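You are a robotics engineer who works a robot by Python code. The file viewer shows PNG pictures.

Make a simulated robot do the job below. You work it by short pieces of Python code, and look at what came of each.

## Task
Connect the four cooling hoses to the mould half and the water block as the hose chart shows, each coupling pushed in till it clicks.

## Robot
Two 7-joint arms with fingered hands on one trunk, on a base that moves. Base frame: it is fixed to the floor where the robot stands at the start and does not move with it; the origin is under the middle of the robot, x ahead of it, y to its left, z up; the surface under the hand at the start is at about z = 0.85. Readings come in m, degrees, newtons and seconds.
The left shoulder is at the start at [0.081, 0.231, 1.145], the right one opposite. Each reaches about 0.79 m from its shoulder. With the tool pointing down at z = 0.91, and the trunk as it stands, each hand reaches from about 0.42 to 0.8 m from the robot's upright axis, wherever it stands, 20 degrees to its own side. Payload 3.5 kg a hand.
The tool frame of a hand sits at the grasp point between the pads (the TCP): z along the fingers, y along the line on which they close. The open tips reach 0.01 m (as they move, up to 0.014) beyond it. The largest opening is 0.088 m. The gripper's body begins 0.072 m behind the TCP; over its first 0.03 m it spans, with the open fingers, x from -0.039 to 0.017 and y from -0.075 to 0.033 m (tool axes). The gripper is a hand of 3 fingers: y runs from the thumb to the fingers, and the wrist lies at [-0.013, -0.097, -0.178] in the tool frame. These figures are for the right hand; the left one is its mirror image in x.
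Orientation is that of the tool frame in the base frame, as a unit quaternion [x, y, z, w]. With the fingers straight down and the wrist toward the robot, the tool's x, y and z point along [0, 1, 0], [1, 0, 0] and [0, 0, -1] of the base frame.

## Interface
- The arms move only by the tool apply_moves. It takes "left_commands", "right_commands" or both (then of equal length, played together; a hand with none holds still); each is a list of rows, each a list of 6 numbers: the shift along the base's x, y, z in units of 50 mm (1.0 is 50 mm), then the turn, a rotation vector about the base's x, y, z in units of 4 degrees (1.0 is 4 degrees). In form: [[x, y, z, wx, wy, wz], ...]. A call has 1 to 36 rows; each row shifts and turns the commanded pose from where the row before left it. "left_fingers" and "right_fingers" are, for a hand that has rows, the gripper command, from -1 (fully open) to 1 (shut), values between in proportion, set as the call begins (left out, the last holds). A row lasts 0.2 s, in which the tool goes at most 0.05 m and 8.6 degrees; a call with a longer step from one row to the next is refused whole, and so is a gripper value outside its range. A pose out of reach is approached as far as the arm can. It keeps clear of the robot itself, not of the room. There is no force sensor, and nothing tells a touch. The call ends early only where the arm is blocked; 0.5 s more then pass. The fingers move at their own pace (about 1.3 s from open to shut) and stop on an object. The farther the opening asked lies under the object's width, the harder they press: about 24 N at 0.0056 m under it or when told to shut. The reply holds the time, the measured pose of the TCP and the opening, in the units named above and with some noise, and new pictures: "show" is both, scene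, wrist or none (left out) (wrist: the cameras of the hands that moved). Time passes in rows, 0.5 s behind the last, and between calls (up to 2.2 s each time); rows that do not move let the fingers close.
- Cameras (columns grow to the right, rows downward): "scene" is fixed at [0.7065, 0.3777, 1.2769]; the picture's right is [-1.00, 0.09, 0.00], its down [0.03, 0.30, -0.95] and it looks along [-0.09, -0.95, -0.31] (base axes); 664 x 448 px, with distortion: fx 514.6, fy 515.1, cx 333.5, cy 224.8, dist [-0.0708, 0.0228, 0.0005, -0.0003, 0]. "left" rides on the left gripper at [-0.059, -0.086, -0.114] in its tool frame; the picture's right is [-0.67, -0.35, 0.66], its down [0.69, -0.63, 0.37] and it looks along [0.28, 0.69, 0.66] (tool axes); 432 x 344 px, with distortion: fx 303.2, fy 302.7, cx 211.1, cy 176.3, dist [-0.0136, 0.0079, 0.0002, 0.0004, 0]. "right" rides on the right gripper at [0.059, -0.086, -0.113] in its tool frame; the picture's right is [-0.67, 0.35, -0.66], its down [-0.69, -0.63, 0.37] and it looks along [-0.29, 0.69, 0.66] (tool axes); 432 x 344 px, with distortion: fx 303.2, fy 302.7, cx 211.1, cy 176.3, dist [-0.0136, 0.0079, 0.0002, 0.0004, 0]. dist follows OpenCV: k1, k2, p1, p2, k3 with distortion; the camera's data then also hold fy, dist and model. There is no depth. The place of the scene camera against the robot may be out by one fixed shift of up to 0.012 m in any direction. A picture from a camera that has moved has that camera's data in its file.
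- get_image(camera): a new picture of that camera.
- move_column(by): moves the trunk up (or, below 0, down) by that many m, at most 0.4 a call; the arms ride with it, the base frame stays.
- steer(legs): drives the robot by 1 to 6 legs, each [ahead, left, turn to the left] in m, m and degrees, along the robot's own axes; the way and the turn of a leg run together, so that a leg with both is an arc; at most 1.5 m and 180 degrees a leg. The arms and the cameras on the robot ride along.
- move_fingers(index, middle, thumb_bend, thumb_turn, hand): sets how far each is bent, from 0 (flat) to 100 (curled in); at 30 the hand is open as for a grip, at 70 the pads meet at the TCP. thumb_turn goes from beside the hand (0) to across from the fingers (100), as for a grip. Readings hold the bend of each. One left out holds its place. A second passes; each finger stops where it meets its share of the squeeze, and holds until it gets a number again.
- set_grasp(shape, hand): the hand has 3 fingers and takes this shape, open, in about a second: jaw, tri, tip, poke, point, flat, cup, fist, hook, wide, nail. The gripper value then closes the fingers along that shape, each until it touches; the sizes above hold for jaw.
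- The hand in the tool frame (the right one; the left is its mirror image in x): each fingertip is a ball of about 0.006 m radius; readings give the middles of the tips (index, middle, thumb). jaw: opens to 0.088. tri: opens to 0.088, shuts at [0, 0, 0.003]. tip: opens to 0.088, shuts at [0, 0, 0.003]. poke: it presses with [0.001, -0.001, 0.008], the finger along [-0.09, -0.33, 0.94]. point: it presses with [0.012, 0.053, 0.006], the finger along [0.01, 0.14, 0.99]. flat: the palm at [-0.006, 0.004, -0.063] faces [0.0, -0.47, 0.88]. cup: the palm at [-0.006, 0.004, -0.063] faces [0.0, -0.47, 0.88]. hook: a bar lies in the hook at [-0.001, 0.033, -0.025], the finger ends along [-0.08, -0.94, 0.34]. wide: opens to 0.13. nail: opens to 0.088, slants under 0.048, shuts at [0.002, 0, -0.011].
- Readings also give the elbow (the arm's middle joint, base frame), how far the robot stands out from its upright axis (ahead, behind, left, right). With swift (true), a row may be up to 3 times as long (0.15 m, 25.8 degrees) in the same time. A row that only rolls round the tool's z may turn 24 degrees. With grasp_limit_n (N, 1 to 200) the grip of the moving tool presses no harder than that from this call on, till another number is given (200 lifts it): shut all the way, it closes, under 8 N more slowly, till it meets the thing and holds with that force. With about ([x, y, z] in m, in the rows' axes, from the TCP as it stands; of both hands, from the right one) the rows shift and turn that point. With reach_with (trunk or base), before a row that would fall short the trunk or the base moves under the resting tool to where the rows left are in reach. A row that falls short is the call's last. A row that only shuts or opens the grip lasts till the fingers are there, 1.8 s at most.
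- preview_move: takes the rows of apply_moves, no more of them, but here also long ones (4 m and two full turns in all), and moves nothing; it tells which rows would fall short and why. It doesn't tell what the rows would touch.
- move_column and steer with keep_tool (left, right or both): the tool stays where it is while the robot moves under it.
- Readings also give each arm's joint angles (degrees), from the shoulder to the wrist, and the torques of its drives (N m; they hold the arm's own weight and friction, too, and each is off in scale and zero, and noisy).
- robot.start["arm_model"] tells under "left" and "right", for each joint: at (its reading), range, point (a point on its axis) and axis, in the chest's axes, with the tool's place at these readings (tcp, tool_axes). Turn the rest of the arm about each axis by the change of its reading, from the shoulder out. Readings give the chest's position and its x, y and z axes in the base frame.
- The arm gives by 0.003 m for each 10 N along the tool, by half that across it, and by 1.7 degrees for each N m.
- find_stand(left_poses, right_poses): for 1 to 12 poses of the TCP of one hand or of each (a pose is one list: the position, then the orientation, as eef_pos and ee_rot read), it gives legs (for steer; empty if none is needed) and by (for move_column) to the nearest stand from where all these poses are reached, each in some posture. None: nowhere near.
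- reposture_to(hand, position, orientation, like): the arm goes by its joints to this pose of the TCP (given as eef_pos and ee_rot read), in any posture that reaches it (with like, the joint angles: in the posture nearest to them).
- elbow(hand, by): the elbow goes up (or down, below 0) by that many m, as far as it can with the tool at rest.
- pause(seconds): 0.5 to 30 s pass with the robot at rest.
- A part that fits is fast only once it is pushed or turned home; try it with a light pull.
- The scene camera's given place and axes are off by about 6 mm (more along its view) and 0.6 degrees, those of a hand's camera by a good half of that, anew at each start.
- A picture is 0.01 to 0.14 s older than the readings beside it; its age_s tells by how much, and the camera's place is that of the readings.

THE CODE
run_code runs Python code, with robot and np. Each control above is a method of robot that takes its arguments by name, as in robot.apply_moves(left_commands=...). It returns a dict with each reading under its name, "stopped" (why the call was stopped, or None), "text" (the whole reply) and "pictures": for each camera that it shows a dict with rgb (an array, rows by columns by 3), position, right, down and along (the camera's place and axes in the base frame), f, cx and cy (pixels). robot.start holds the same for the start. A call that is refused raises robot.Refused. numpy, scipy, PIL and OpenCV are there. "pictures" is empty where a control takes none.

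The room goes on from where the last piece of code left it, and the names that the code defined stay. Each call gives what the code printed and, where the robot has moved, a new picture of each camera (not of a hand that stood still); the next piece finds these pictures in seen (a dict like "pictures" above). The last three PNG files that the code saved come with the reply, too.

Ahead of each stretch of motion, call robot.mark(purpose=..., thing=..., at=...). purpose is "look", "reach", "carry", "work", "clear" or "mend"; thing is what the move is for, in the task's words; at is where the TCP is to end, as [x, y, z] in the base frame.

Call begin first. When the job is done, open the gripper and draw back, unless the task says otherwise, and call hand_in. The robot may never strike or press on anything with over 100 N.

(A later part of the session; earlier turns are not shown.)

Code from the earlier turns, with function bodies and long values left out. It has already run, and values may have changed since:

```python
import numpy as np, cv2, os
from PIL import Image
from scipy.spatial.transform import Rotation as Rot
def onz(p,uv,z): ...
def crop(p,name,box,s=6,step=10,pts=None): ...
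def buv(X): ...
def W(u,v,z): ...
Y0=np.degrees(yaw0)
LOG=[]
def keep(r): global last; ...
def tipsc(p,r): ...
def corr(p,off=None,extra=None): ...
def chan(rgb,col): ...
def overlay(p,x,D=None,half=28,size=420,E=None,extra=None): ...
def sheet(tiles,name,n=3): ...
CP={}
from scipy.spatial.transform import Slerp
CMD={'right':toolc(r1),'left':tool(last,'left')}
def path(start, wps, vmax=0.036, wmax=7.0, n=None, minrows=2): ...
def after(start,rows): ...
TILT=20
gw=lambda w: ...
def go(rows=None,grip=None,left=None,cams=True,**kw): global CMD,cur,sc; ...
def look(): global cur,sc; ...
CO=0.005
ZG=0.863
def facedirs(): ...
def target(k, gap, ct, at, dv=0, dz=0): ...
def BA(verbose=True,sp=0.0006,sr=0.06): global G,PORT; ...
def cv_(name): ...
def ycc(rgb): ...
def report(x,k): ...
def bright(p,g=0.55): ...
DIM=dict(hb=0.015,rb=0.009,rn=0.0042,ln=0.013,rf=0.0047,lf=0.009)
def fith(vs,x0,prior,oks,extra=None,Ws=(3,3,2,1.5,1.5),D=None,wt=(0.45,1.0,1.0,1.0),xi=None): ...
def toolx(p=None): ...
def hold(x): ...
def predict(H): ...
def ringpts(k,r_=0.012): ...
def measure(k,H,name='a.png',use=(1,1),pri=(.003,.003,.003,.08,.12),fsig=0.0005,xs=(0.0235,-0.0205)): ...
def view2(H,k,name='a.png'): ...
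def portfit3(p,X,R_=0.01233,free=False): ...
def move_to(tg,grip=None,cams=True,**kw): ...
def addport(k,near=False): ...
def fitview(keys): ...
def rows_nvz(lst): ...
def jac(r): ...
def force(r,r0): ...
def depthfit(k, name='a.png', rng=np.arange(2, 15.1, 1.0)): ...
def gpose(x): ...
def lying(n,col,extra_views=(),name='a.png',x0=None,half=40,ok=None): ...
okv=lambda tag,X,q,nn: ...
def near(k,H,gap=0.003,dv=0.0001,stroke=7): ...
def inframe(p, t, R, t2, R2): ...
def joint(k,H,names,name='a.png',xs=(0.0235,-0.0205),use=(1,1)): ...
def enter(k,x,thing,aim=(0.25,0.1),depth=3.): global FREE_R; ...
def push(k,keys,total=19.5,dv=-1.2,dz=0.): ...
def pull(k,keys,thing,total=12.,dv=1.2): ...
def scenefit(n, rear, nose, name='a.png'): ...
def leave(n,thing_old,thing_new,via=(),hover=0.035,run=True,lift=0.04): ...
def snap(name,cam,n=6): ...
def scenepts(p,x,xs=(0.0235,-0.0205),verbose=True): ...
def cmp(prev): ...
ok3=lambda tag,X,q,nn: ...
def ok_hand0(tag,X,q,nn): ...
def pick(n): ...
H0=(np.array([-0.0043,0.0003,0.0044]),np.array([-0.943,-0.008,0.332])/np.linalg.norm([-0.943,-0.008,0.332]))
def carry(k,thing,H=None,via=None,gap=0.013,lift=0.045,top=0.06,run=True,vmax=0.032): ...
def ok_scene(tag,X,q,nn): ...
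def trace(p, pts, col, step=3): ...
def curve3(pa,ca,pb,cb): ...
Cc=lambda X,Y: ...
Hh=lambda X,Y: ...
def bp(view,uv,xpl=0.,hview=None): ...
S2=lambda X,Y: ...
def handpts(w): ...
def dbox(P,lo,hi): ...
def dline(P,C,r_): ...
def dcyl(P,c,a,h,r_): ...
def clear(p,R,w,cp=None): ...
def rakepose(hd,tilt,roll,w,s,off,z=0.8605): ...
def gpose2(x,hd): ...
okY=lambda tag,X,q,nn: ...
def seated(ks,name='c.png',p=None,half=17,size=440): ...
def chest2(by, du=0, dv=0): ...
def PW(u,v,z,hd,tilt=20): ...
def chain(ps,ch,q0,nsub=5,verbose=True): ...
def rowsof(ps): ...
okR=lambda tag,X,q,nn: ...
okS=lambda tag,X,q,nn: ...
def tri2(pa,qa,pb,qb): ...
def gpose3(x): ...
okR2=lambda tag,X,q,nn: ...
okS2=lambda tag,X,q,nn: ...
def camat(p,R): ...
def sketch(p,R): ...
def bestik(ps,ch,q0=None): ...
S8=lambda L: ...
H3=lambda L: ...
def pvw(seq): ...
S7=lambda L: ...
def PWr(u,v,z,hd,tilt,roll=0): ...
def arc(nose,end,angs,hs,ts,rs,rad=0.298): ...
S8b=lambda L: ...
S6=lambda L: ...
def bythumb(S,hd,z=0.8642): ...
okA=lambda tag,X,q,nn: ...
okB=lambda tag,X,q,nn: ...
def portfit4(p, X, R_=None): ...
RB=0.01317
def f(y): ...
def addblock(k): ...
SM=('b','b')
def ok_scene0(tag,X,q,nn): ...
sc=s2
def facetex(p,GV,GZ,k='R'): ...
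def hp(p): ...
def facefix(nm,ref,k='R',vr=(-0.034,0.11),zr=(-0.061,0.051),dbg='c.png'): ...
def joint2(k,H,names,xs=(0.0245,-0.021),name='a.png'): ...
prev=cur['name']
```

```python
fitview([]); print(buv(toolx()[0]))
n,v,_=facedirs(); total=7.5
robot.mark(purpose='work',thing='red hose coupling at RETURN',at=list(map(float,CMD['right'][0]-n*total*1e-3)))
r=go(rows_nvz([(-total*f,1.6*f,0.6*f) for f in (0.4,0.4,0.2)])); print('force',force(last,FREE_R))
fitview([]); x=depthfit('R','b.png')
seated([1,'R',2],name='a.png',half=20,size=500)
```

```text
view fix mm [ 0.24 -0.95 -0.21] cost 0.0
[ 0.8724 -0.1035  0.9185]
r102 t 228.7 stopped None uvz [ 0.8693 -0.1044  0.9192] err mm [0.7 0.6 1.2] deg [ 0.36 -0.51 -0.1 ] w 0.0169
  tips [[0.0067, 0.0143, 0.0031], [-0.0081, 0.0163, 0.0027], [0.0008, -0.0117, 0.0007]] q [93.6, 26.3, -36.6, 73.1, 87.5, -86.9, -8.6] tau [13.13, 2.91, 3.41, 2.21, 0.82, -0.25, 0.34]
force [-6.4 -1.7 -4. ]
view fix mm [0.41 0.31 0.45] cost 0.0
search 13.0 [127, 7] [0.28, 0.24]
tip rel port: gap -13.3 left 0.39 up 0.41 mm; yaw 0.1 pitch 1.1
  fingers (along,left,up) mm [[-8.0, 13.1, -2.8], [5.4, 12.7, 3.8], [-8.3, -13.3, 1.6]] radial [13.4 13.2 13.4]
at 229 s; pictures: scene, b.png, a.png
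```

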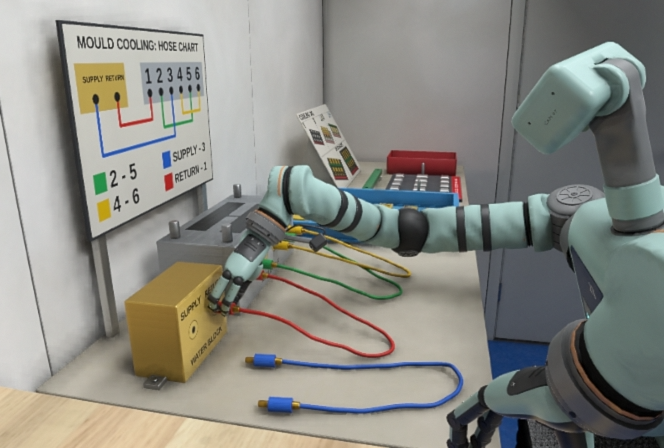

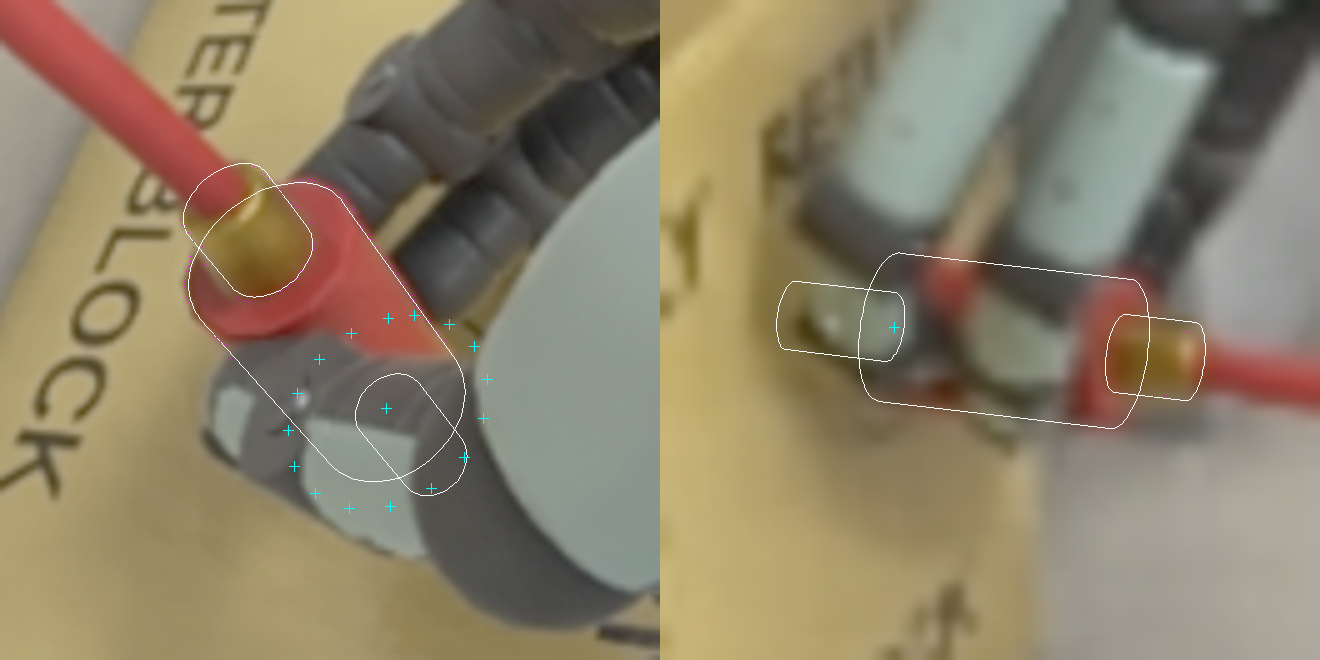

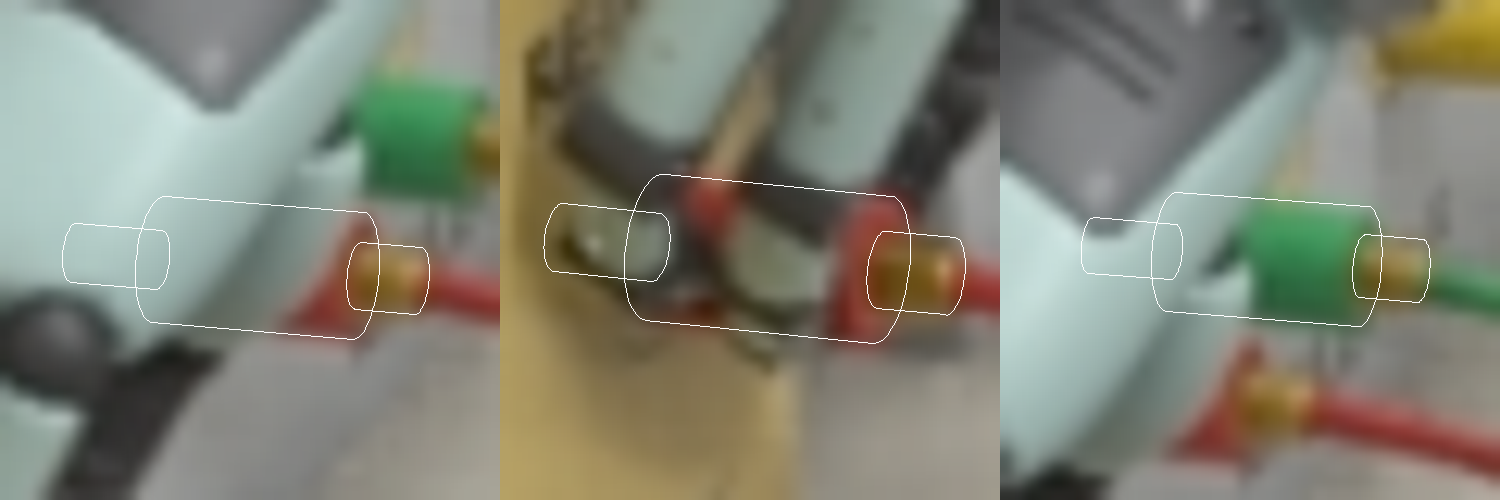

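```python
x0,x=scenefit('B1',(274,360),(254,359),'a.png'); CP['B1']=x
x0,x=scenefit('B2',(293,405),(269,404),'b.png'); CP['B2']=x
print(SM,ZG,CO,TILT)
```

```text
B1 picked [ 0.7978 -0.0591  0.8608] 6.4 fit [ 0.7966 -0.0581  0.8608] 6.6 [88] [0.13]
B2 picked [0.7421 0.0366 0.8608] 7.8 fit [0.7434 0.0362 0.8608] 6.1 [113] [0.15]
('b', 'b') 0.863 0.005 20
at 229 s; pictures: a.png, b.png
```

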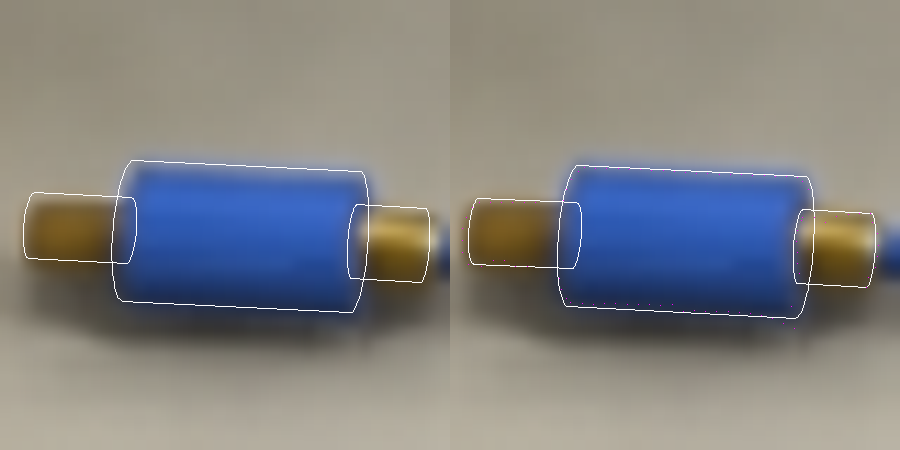

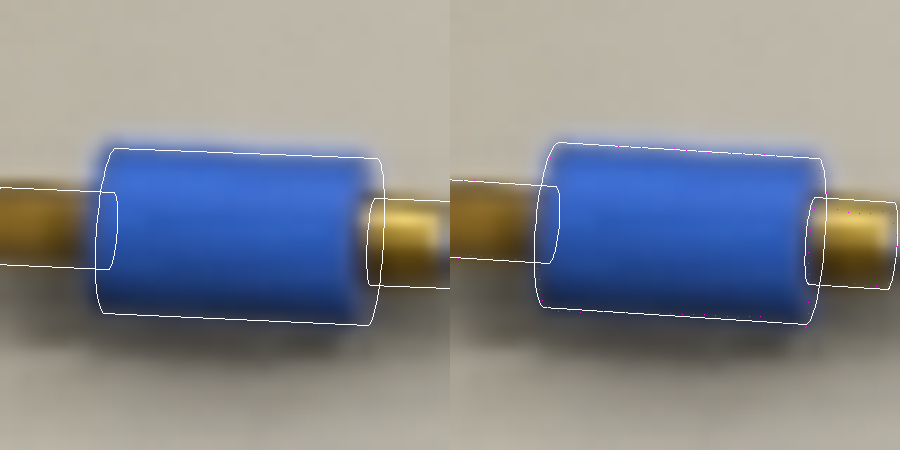

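```python
Image.fromarray(cur['rgb']).resize((1296,1032),Image.LANCZOS).save('b.png')
crop(sc,'c.png',(200,240,480,430),4)
```

```text
at 229 s; pictures: b.png, c.png
```

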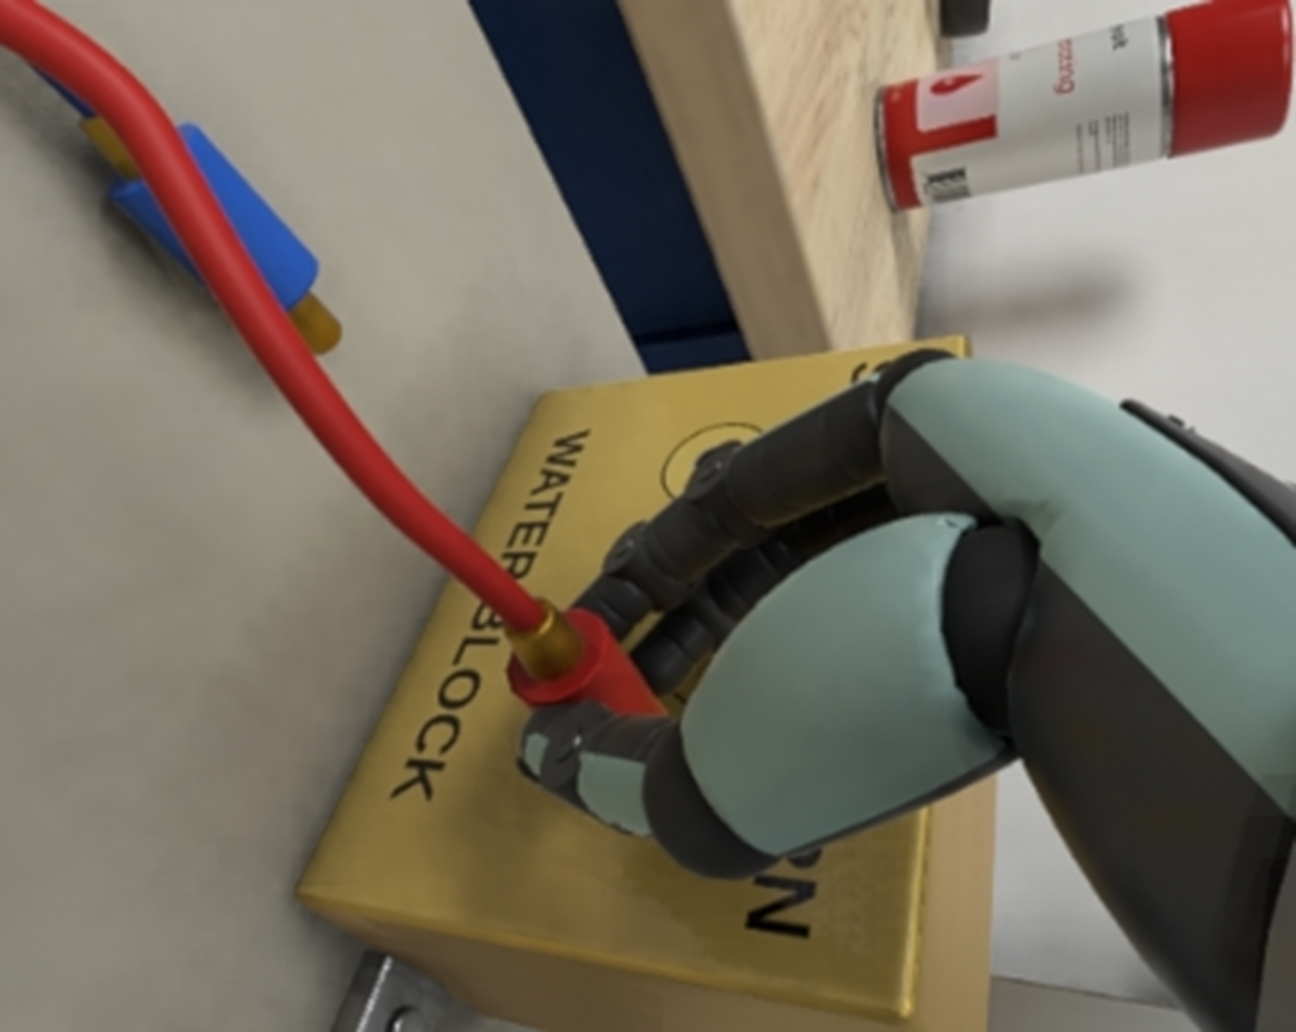

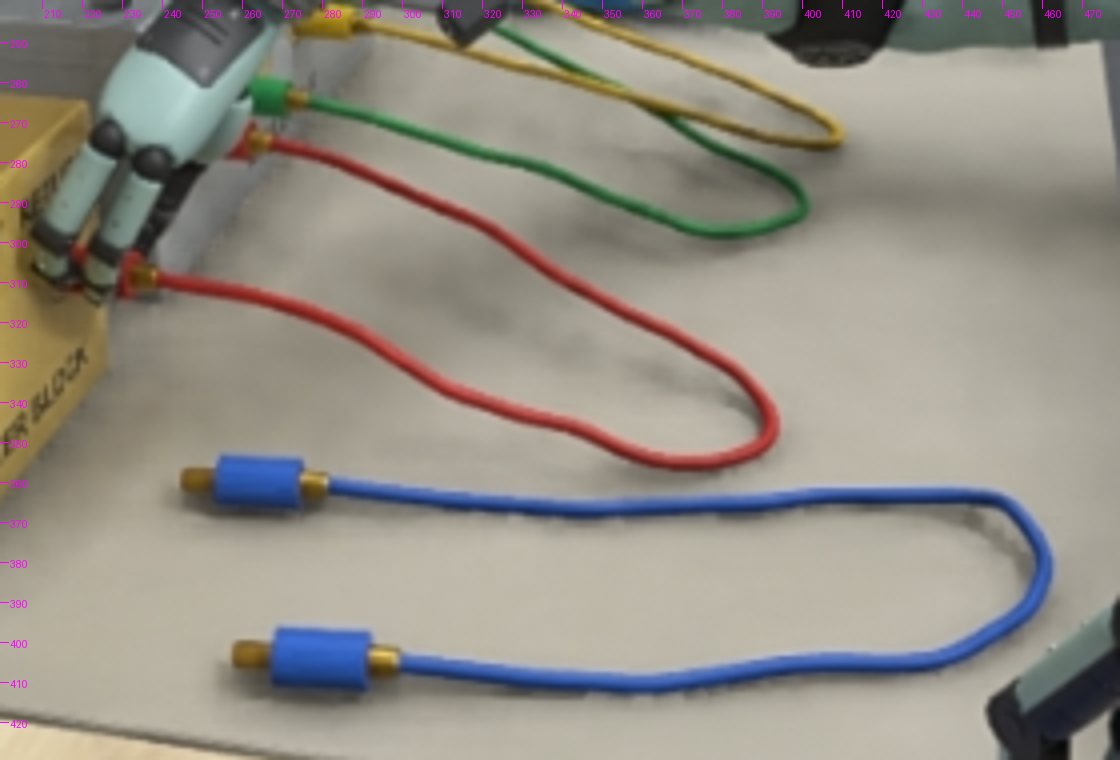

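```python
ca=trace(cur,np.array([(525,608),(440,540),(350,450),(270,335),(200,220),(130,100),(20,20)])/3,'red',step=15)
cb=trace(sc,[(240,309),(265,313),(285,321),(310,335),(330,342),(345,346),(365,354)],'red',step=1)
RC=curve3(cv_(cur['name']),ca,cv_(sc['name']),cb); print(np.round(RC,4))
ext=np.array([buv(onz(cv_(sc['name']),q,z)) for q,z in [((330,342),0.872),((365,354),0.857),((392,345),0.857)]]); print(ext)
REDR=np.vstack([RC[:,:3],ext])
def clr(p,R,w,C=REDR):
    nm,Hp=handpts(w); P=np.array([buv(q) for q in Hp[:,:3]@R.T+p]); d=dline(P,C,.003)-Hp[:,3]; return '%.0f %s'%(d.min()*1e3,nm[d.argmin()])
gp,gR=gpose(CP['B1'])
for dz in (0.06,0.035,0.02,0.01,0): print(dz,clr(gp+[0,0,dz],gR,0.036),clr(gp+[0,0,dz],gR,0.016), clear(gp+[0,0,dz],gR,0.036)['block'])
x=lying('B1','blue',ok=okv,half=50)
```

```text
[[ 0.8486 -0.1015  0.9163  0.3541]
 [ 0.8401 -0.1019  0.9151  0.2045]
 [ 0.832  -0.103   0.9142  0.4831]
 [ 0.8246 -0.1037  0.9133  0.3895]
 [ 0.8179 -0.1039  0.9123  0.3054]
 [ 0.8114 -0.1041  0.9119  0.1379]
 [ 0.8056 -0.1036  0.9113  0.4277]
 [ 0.8003 -0.1025  0.9106  0.1149]
 [ 0.7951 -0.1012  0.9103  0.0763]
 [ 0.79   -0.1002  0.9101  0.2748]
 [ 0.7855 -0.0989  0.9095  0.1234]
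 [ 0.781  -0.0976  0.909   0.334 ]
 [ 0.7768 -0.0957  0.908   0.4655]
 [ 0.7725 -0.0946  0.9079  0.2933]
 [ 0.7685 -0.0931  0.9071  0.3185]
 [ 0.7646 -0.0923  0.9058  0.4113]
 [ 0.761  -0.0925  0.904   0.3624]
 [ 0.7574 -0.0921  0.9015  0.067 ]]
[[ 0.7092 -0.1079  0.872 ]
 [ 0.6557 -0.1086  0.857 ]
 [ 0.6184 -0.142   0.857 ]]
0.06 12 thumb 20 thumb 85 middle
0.035 -3 thumb 8 thumb 85 middle
0.02 -7 thumb 0 thumb 85 middle
0.01 -9 thumb -5 thumb 84 flange
0 -9 thumb -6 thumb 83 flange
B1 [ 0.7966 -0.0565  0.8609] heading 8.5 [216] [0.15] moved mm [0.  1.6 0.1]
at 229 s; pictures: a.png
```

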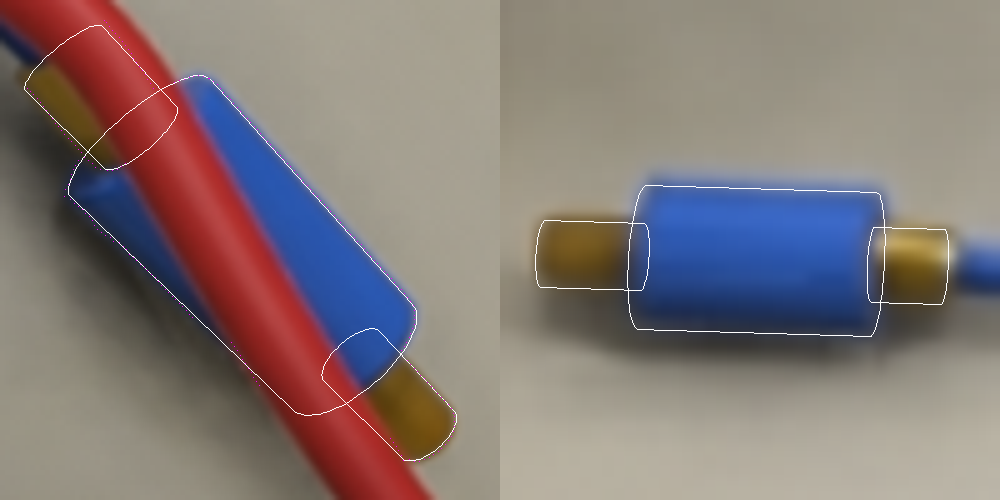

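```python
def posesof(start,rows):
    out=[]; s=start
    for r_ in rows: s=after(s,[r_]); out.append(s)
    return out
nn,v,_=facedirs(); st=(toolx()[0]-0.001*nn,toolx()[1]); p_,R_=st; gp,gR=gpose(CP['B1']); mid=Slerp([0,1],Rot.from_matrix([R_,gR]))
hover=0.03
wps=[(p_+[0,0,0.032]-0.015*nn,R_),(W(0.815,-0.066,0.953),mid(0.6).as_matrix()),(gp+[0,0,hover+0.028]+0.004*v,gR),(gp+[0,0,hover],gR)]
rows=path(st,wps,vmax=0.03); pv=robot.preview_move(right_commands=rows+[[0,0,-hover/0.05,0,0,0]])['text']; print(len(rows),pv.split('\n')[0])
RR=np.vstack([[[0.885,-0.103,0.9167]],REDR])
for p,R in posesof(st,rows): print(buv(p),clr(p,R,0.034,RR),clear(p,R,0.034)['block'])
```

```text
7 every row is in reach
[ 0.8647 -0.105   0.9331] 15 index 5 middle
[ 0.8523 -0.1037  0.9515] 28 index 18 middle
[ 0.8326 -0.0843  0.9527] 28 thumb 39 middle
[ 0.8126 -0.0644  0.9525] 33 thumb 62 middle
[ 0.7945 -0.0543  0.931 ] 21 thumb 82 middle
[ 0.791  -0.0545  0.9046] 5 thumb 86 middle
[ 0.7917 -0.0573  0.893 ] -1 thumb 85 middle
at 229 s; pictures: scene
```

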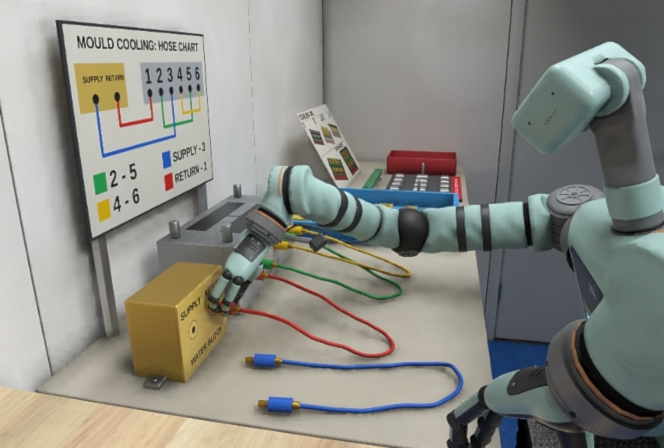

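```python
CMD['right']=st
robot.mark(purpose='clear',thing='red hose coupling at RETURN',at=list(map(float,p_))); go([[0]*6],grip=gw(0.034),cams=False)
robot.mark(purpose='reach',thing='blue hose coupling',at=list(map(float,gp))); go(rows)
fitview([]); x=lying('B1','blue',ok=okv,half=50)
seated([1,'R',2,4,5,6],name='c.png',half=20,size=440)
Image.fromarray(cur['rgb']).resize((864,688),Image.LANCZOS).save('b.png')
```

```text
r103 t 231.9 stopped None uvz [ 0.7901 -0.0577  0.891 ] err mm [-1.6 -0.4 -2. ] deg [-0.37  0.17 -0.29] w 0.0336
  tips [[0.0047, 0.0234, 0.0028], [-0.009, 0.0228, 0.0028], [0.0004, -0.0245, 0.0034]] q [90.5, 23.3, -37.7, 79.9, 100.7, -92.8, -13.9] tau [15.48, 2.47, 5.04, 1.74, 0.19, 0.22, 0.0]
view fix mm [-0.29  0.43 -0.3 ] cost 0.0
B1 [ 0.7966 -0.0564  0.8606] heading 9.1 [138] [0.16] moved mm [-0.1  0.2 -0.3]
at 232 s; pictures: scene, right, a.png, c.png, b.png
```

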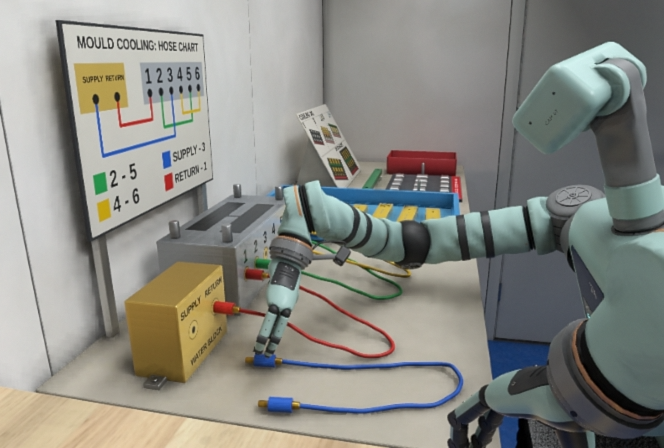

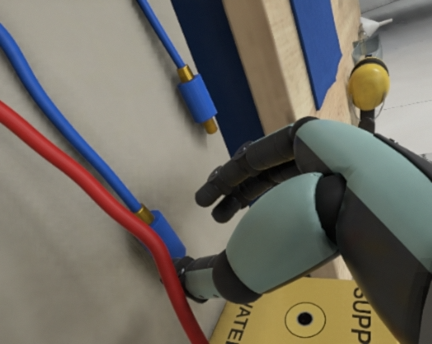

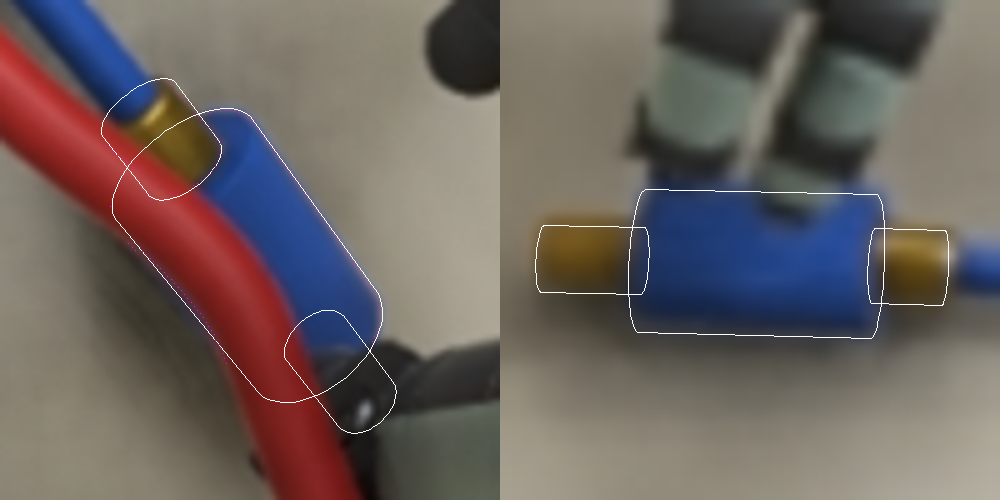

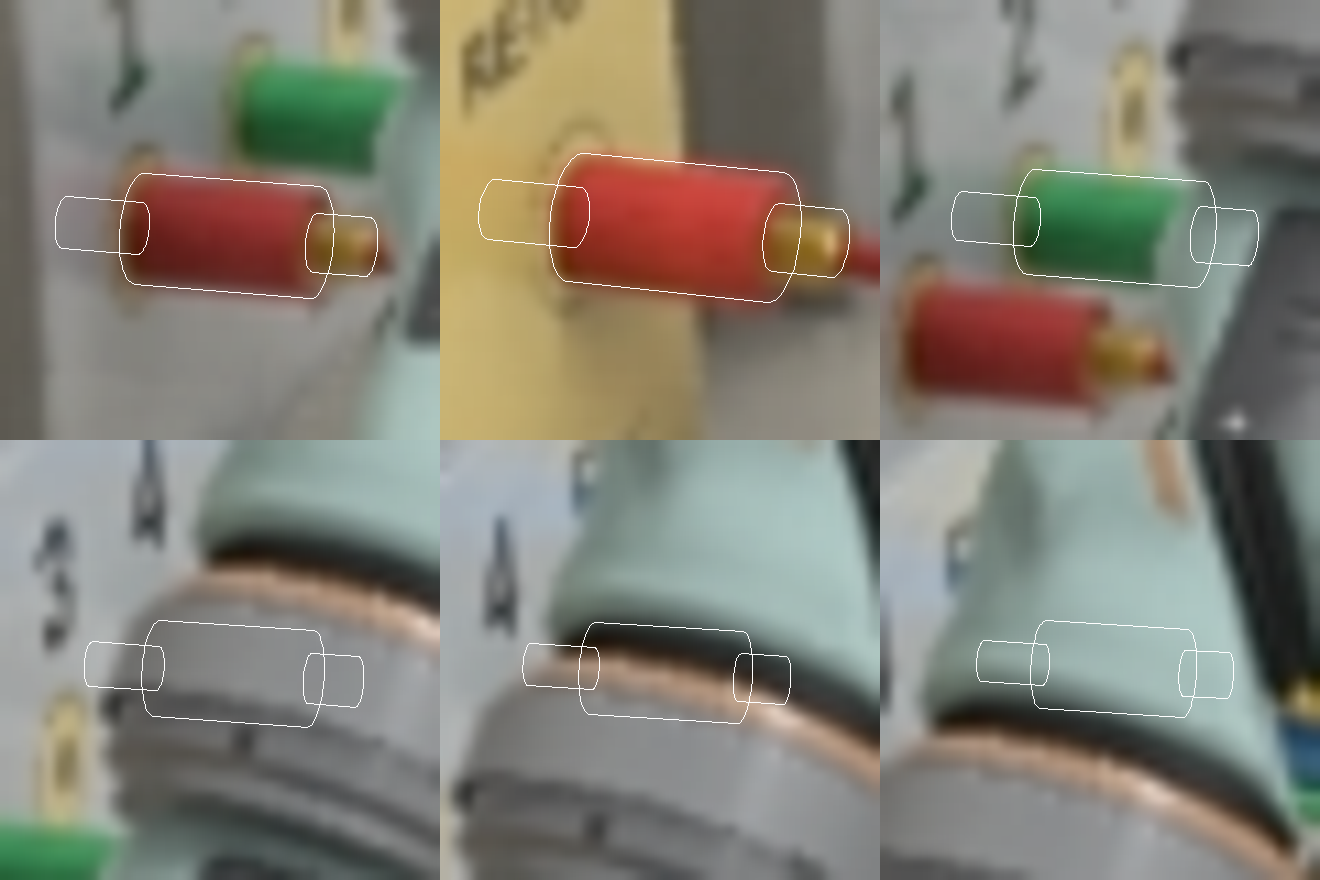

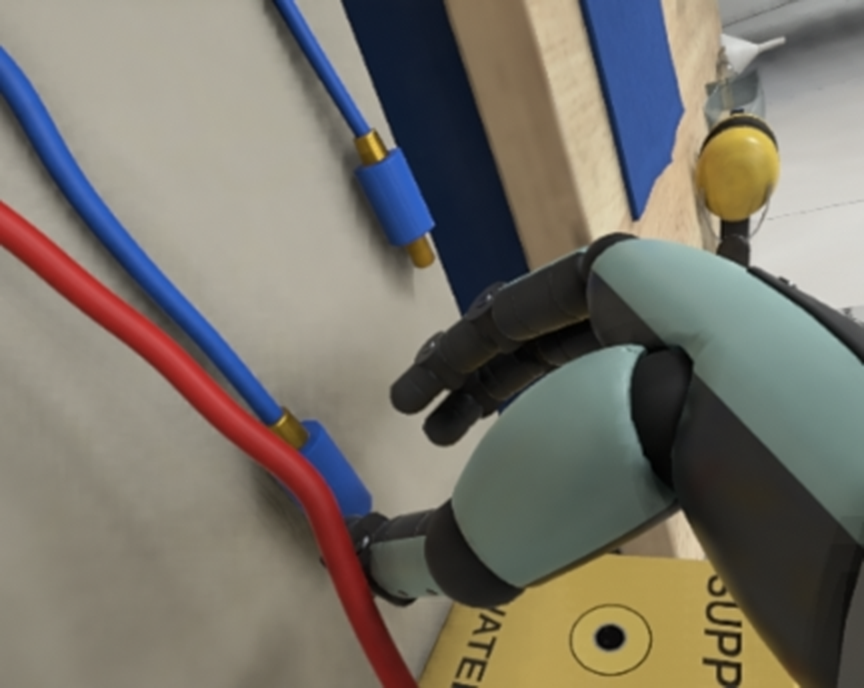

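```python
try:
    o=portfit4(cv_(cur['name']),PORT['S'],RB); print('S seen',o[0],np.round(o[1]*1e3,2),o[3],o[4])
except Exception as e: print(e)
ok=pick('B1'); print(ok)
Image.fromarray(cur['rgb']).resize((864,688),Image.LANCZOS).save('b.png')
x=predict(H0); sheet([overlay(bright(cv_(cur['name'])),x,half=50,size=500),overlay(corr(sc),x,half=22,size=500)],'a.png',2)
```

```text
S seen [304.3968 318.6104] [ 0.26 -0.49] 120 0.04345239509043024
r104 t 233.0 stopped None uvz [ 0.7929 -0.0575  0.8631] err mm [ 1.3 -0.3 -0.1] deg [0.05 0.14 0.02] w 0.0336
  tips [[0.0047, 0.0234, 0.0028], [-0.009, 0.0228, 0.0028], [0.0004, -0.0245, 0.0034]] q [87.3, 22.3, -37.9, 79.4, 98.4, -90.3, -17.9] tau [15.28, 2.97, 4.93, 2.25, 0.11, 0.26, 0.07]
view fix mm [-0.09 -0.23 -0.03] cost 0.0
off mm [-1.  -0.4  0.3] z 0.863
r105 t 234.7 stopped None uvz [ 0.7929 -0.0575  0.8634] err mm [ 1.3 -0.3  0.2] deg [0.06 0.11 0.01] w 0.0146
  tips [[0.0042, 0.0138, 0.0032], [-0.0091, 0.0131, 0.003], [0.0003, -0.0111, 0.0021]] q [87.3, 22.3, -37.9, 79.4, 98.4, -90.3, -17.9] tau [14.74, 2.72, 4.88, 2.0, 0.06, 0.3, 0.02]
view fix mm [-0.09 -0.22 -0.08] cost 0.0
True
at 235 s; pictures: scene, right, b.png, a.png
```

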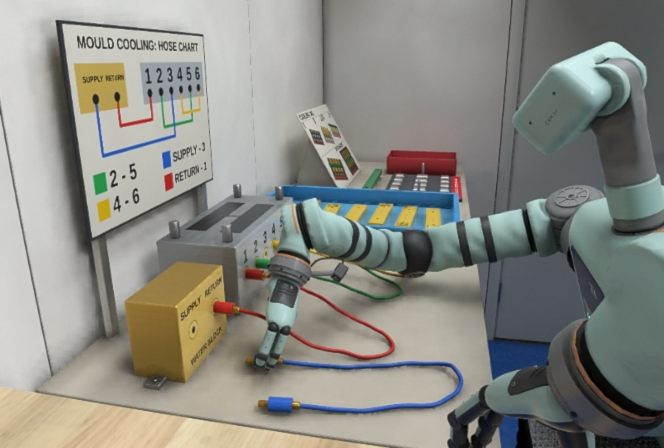

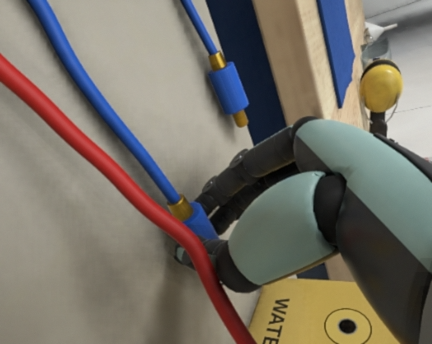

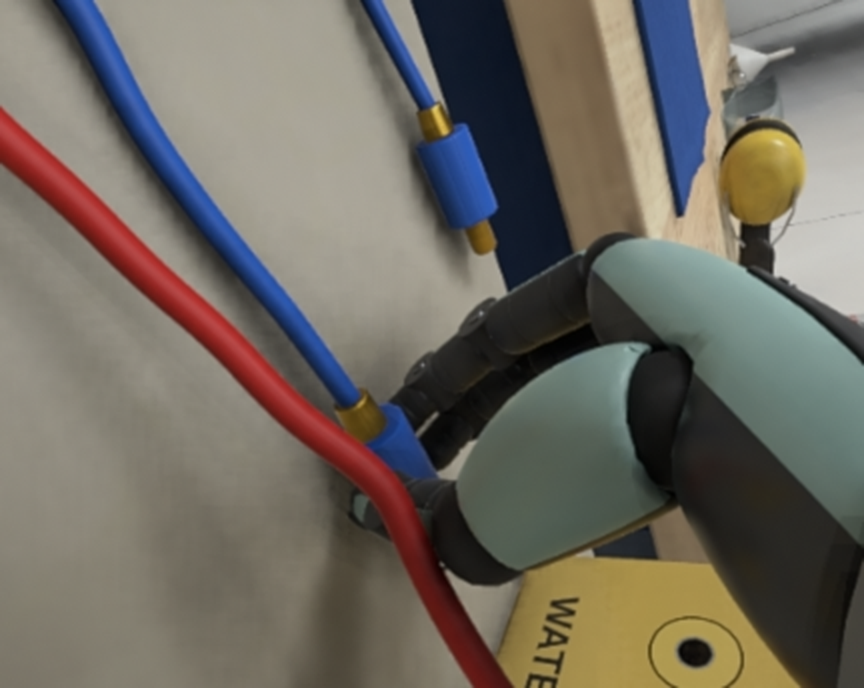

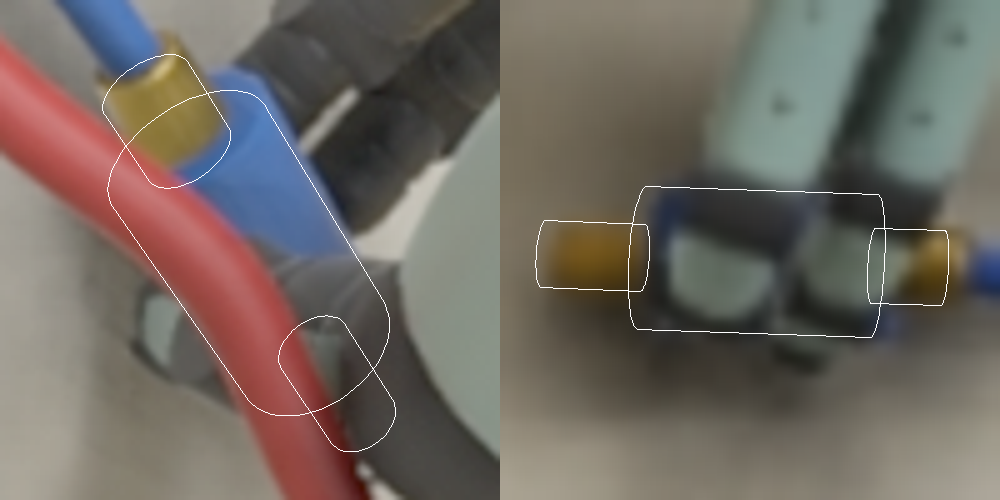

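```python
p=cv_(cur['name']); redm=cv2.dilate((chan(p['rgb'],'red')>45).astype(np.uint8)*(p['rgb'][...,2].astype(int)>p['rgb'][...,1].astype(int)-15).astype(np.uint8),np.ones((7,7),np.uint8))
okr=lambda tag,X,q,nn: ok_hand0(tag,X,q,nn) and not redm[int(round(q[1])),int(round(q[0]))]
x0=predict(H0)
x,i=fith([p,cv_(sc['name'])],x0,np.array([.003,.003,.002,.1,.08]),[lambda tag,X,q,nn:tag!='rim' and okr(tag,X,q,nn),lambda tag,X,q,nn: tag=='nip' or (tag=='fer' and X[0]<-DIM['hb']-0.005)],wt=[.45,.7])
print(i['n'],i['med'],buv(x[:3]),np.degrees(x[3])-Y0,np.degrees(x[4])); report(x,3); print(hold(x),H0)
sheet([overlay(bright(p),x,half=50,size=600,E=i['E'][0]),overlay(corr(sc),x,half=22,size=600,E=i['E'][1])],'a.png',2)
print([ (round(r['time_s']),r['right_width']) for r in LOG if 0.012<r['right_width']<0.02][:200])
```

```text
[86, 26] [0.19, 0.12] [ 0.7957 -0.0559  0.861 ] 9.149804529977901 -0.44439351799142
tip rel port: gap 66.8 left 288.07 up -55.95 mm; yaw 9.4 pitch -0.4
  fingers (along,left,up) mm [[-5.8, 12.7, -2.0], [6.6, 12.0, 2.8], [-2.6, -12.2, 0.3]] radial [12.9 12.3 12.2]
(array([-0.0022,  0.0011,  0.0034]), array([-0.9376,  0.0004,  0.3477])) (array([-0.0043,  0.0003,  0.0044]), array([-0.9432, -0.008 ,  0.3321]))
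[(9, 0.016), (62, 0.0157), (64, 0.0157), (65, 0.015), (66, 0.0157), (68, 0.0155), (69, 0.0154), (76, 0.0152), (80, 0.0159), (82, 0.0154), (83, 0.0151), (85, 0.0156), (86, 0.0142), (99, 0.0176), (104, 0.0162), (104, 0.0157), (106, 0.0151), (107, 0.0156), (108, 0.0152), (117, 0.0134), (119, 0.0149), (177, 0.0134), (182, 0.0176), (183, 0.0176), (197, 0.0198), (220, 0.0168), (223, 0.0169), (224, 0.0169), (225, 0.0169), (227, 0.017), (228, 0.0179), (229, 0.0169), (235, 0.0146)]
at 235 s; pictures: a.png
```

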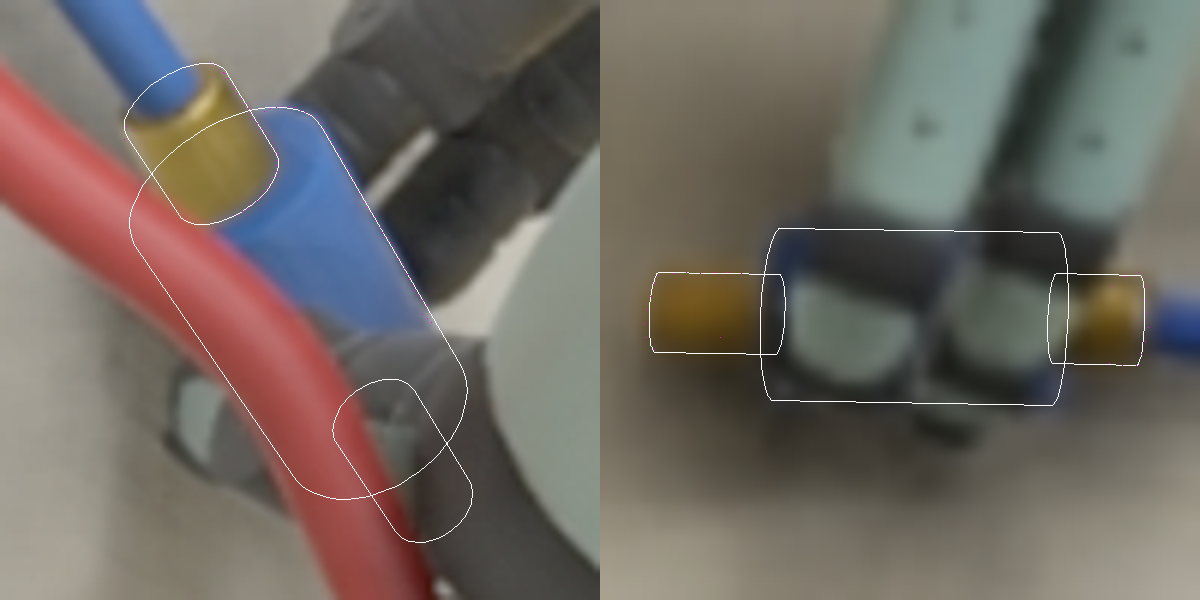

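```python
H=hold(x); HB1=H
def carry2(k,thing,H,via,lift,run=False,vmax=0.028,gap=0.013,fr=None):
    n,v,_=facedirs(); CMD['right']=toolx(); p_,R_=CMD['right']; tp,tR=target(k,gap,*H); mid=Slerp([0,1],Rot.from_matrix([R_,tR])); pre=tp-0.026*n+[0,0,0.010]
    fr=fr or [(i+1)/(len(via)+1) for i in range(len(via))]
    wps=[(p_+lift,R_)]+[(m,mid(f).as_matrix()) for f,m in zip(fr,via)]+[(pre,tR)]
    rows=path(CMD['right'],wps,vmax=vmax); rows+=path((pre,tR),[(tp-0.014*n,tR)],n=1,minrows=1)+rows_nvz([(9,0,0),(5,0,0)])
    pv=robot.preview_move(right_commands=rows+rows_nvz([(38,0,0)]))['text']; print(len(rows),pv.split('\n')[0])
    return rows,tp,pv.startswith('every')
n,v,_=facedirs()
rows,tp,okk=carry2(3,'blue',H,via=[W(0.795,-0.10,0.965),W(0.805,-0.22,0.972),W(0.812,-0.325,0.960)],lift=np.array([0,0,0.065])+0.004*v,fr=[0.4,0.8,1.0])
for p,R in posesof(CMD['right'],rows):
    c=clear(p,R,0.016); print(buv(p),clr(p,R,0.016,RR),c['mould'],c['block'],c['pin'],c['redhose'],c['greenhose'])
```

```text
18 every row is in reach
[ 0.7926 -0.0561  0.8738] -2 thumb 100 flange 81 flange 112 flange 108 cam 141 cam
[ 0.7927 -0.0541  0.8978] 12 thumb 110 flange 83 middle 119 flange 123 cam 154 cam
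[ 0.7927 -0.0535  0.9247] 26 thumb 119 flange 83 middle 130 flange 142 cam 171 cam
[ 0.7932 -0.0659  0.9479] 32 thumb 125 flange 82 middle 133 flange 152 thumb 180 cam
[ 0.7947 -0.0954  0.9641] 43 thumb 118 thumb 80 middle 128 flange 132 thumb 178 thumb
[ 0.7966 -0.1224  0.9676] 44 index 103 thumb 78 middle 122 thumb 109 thumb 155 thumb
[ 0.7991 -0.1516  0.9699] 56 index 88 thumb 75 middle 106 thumb 86 thumb 129 thumb
[ 0.8018 -0.182   0.9713] 76 index 78 middle 77 middle 94 thumb 66 thumb 103 thumb
[ 0.8044 -0.2123  0.972 ] 100 index 70 middle 87 middle 84 middle 54 thumb 79 thumb
[ 0.8061 -0.243   0.9715] 125 index 68 middle 106 middle 81 middle 51 index 60 thumb
[ 0.807  -0.2761  0.9692] 153 index 67 middle 129 middle 87 middle 51 index 49 thumb
[ 0.8087 -0.3061  0.9651] 178 index 65 middle 152 middle 99 middle 64 index 43 index
[ 0.8128 -0.3274  0.9585] 195 index 61 middle 169 middle 108 middle 74 index 42 index
[ 0.8167 -0.3376  0.9389] 199 index 57 middle 176 middle 113 middle 71 index 33 index
[ 0.8185 -0.3406  0.9291] 200 index 55 middle 178 middle 115 middle 69 index 28 index
[ 0.8305 -0.3406  0.9191] 198 index 43 middle 174 middle 110 middle 66 index 22 index
[ 0.8395 -0.3407  0.9191] 199 index 34 middle 171 middle 105 middle 67 index 22 index
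[ 0.8445 -0.3407  0.9191] 199 index 29 middle 170 middle 102 middle 67 index 22 index
at 235 s; pictures: scene
```

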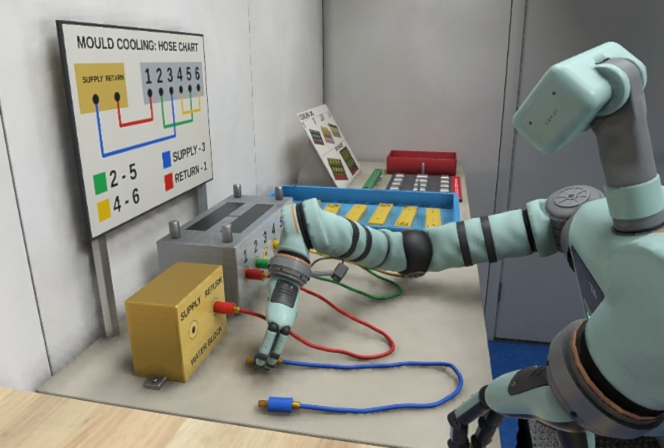

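```python
robot.mark(purpose='carry',thing='blue hose coupling',at=list(map(float,tp))); go(rows)
fitview([])
Image.fromarray(cur['rgb']).resize((1296,1032),Image.LANCZOS).save('b.png')
crop(sc,'c.png',(200,200,480,430),4)
x=predict(H); sheet([overlay(bright(cv_(cur['name'])),x,half=50,size=600,extra=ringpts(3)),overlay(corr(sc),x,half=26,size=600,extra=[PORT[3]])],'a.png',2)
```

```text
r106 t 239.3 stopped None uvz [ 0.8435 -0.3405  0.9185] err mm [-1.   0.2 -0.6] deg [-0.01 -0.17  0.04] w 0.014
  tips [[0.005, 0.0144, 0.0033], [-0.0091, 0.0131, 0.003], [-0.001, -0.0129, 0.0023]] q [78.5, 51.6, -20.3, 79.2, 121.2, -105.3, -28.6] tau [14.1, 6.51, 5.07, 1.88, 0.15, 0.31, 0.02]
view fix mm [-0.05  0.16  0.68] cost 0.0
at 239 s; pictures: scene, right, b.png, c.png, a.png
```

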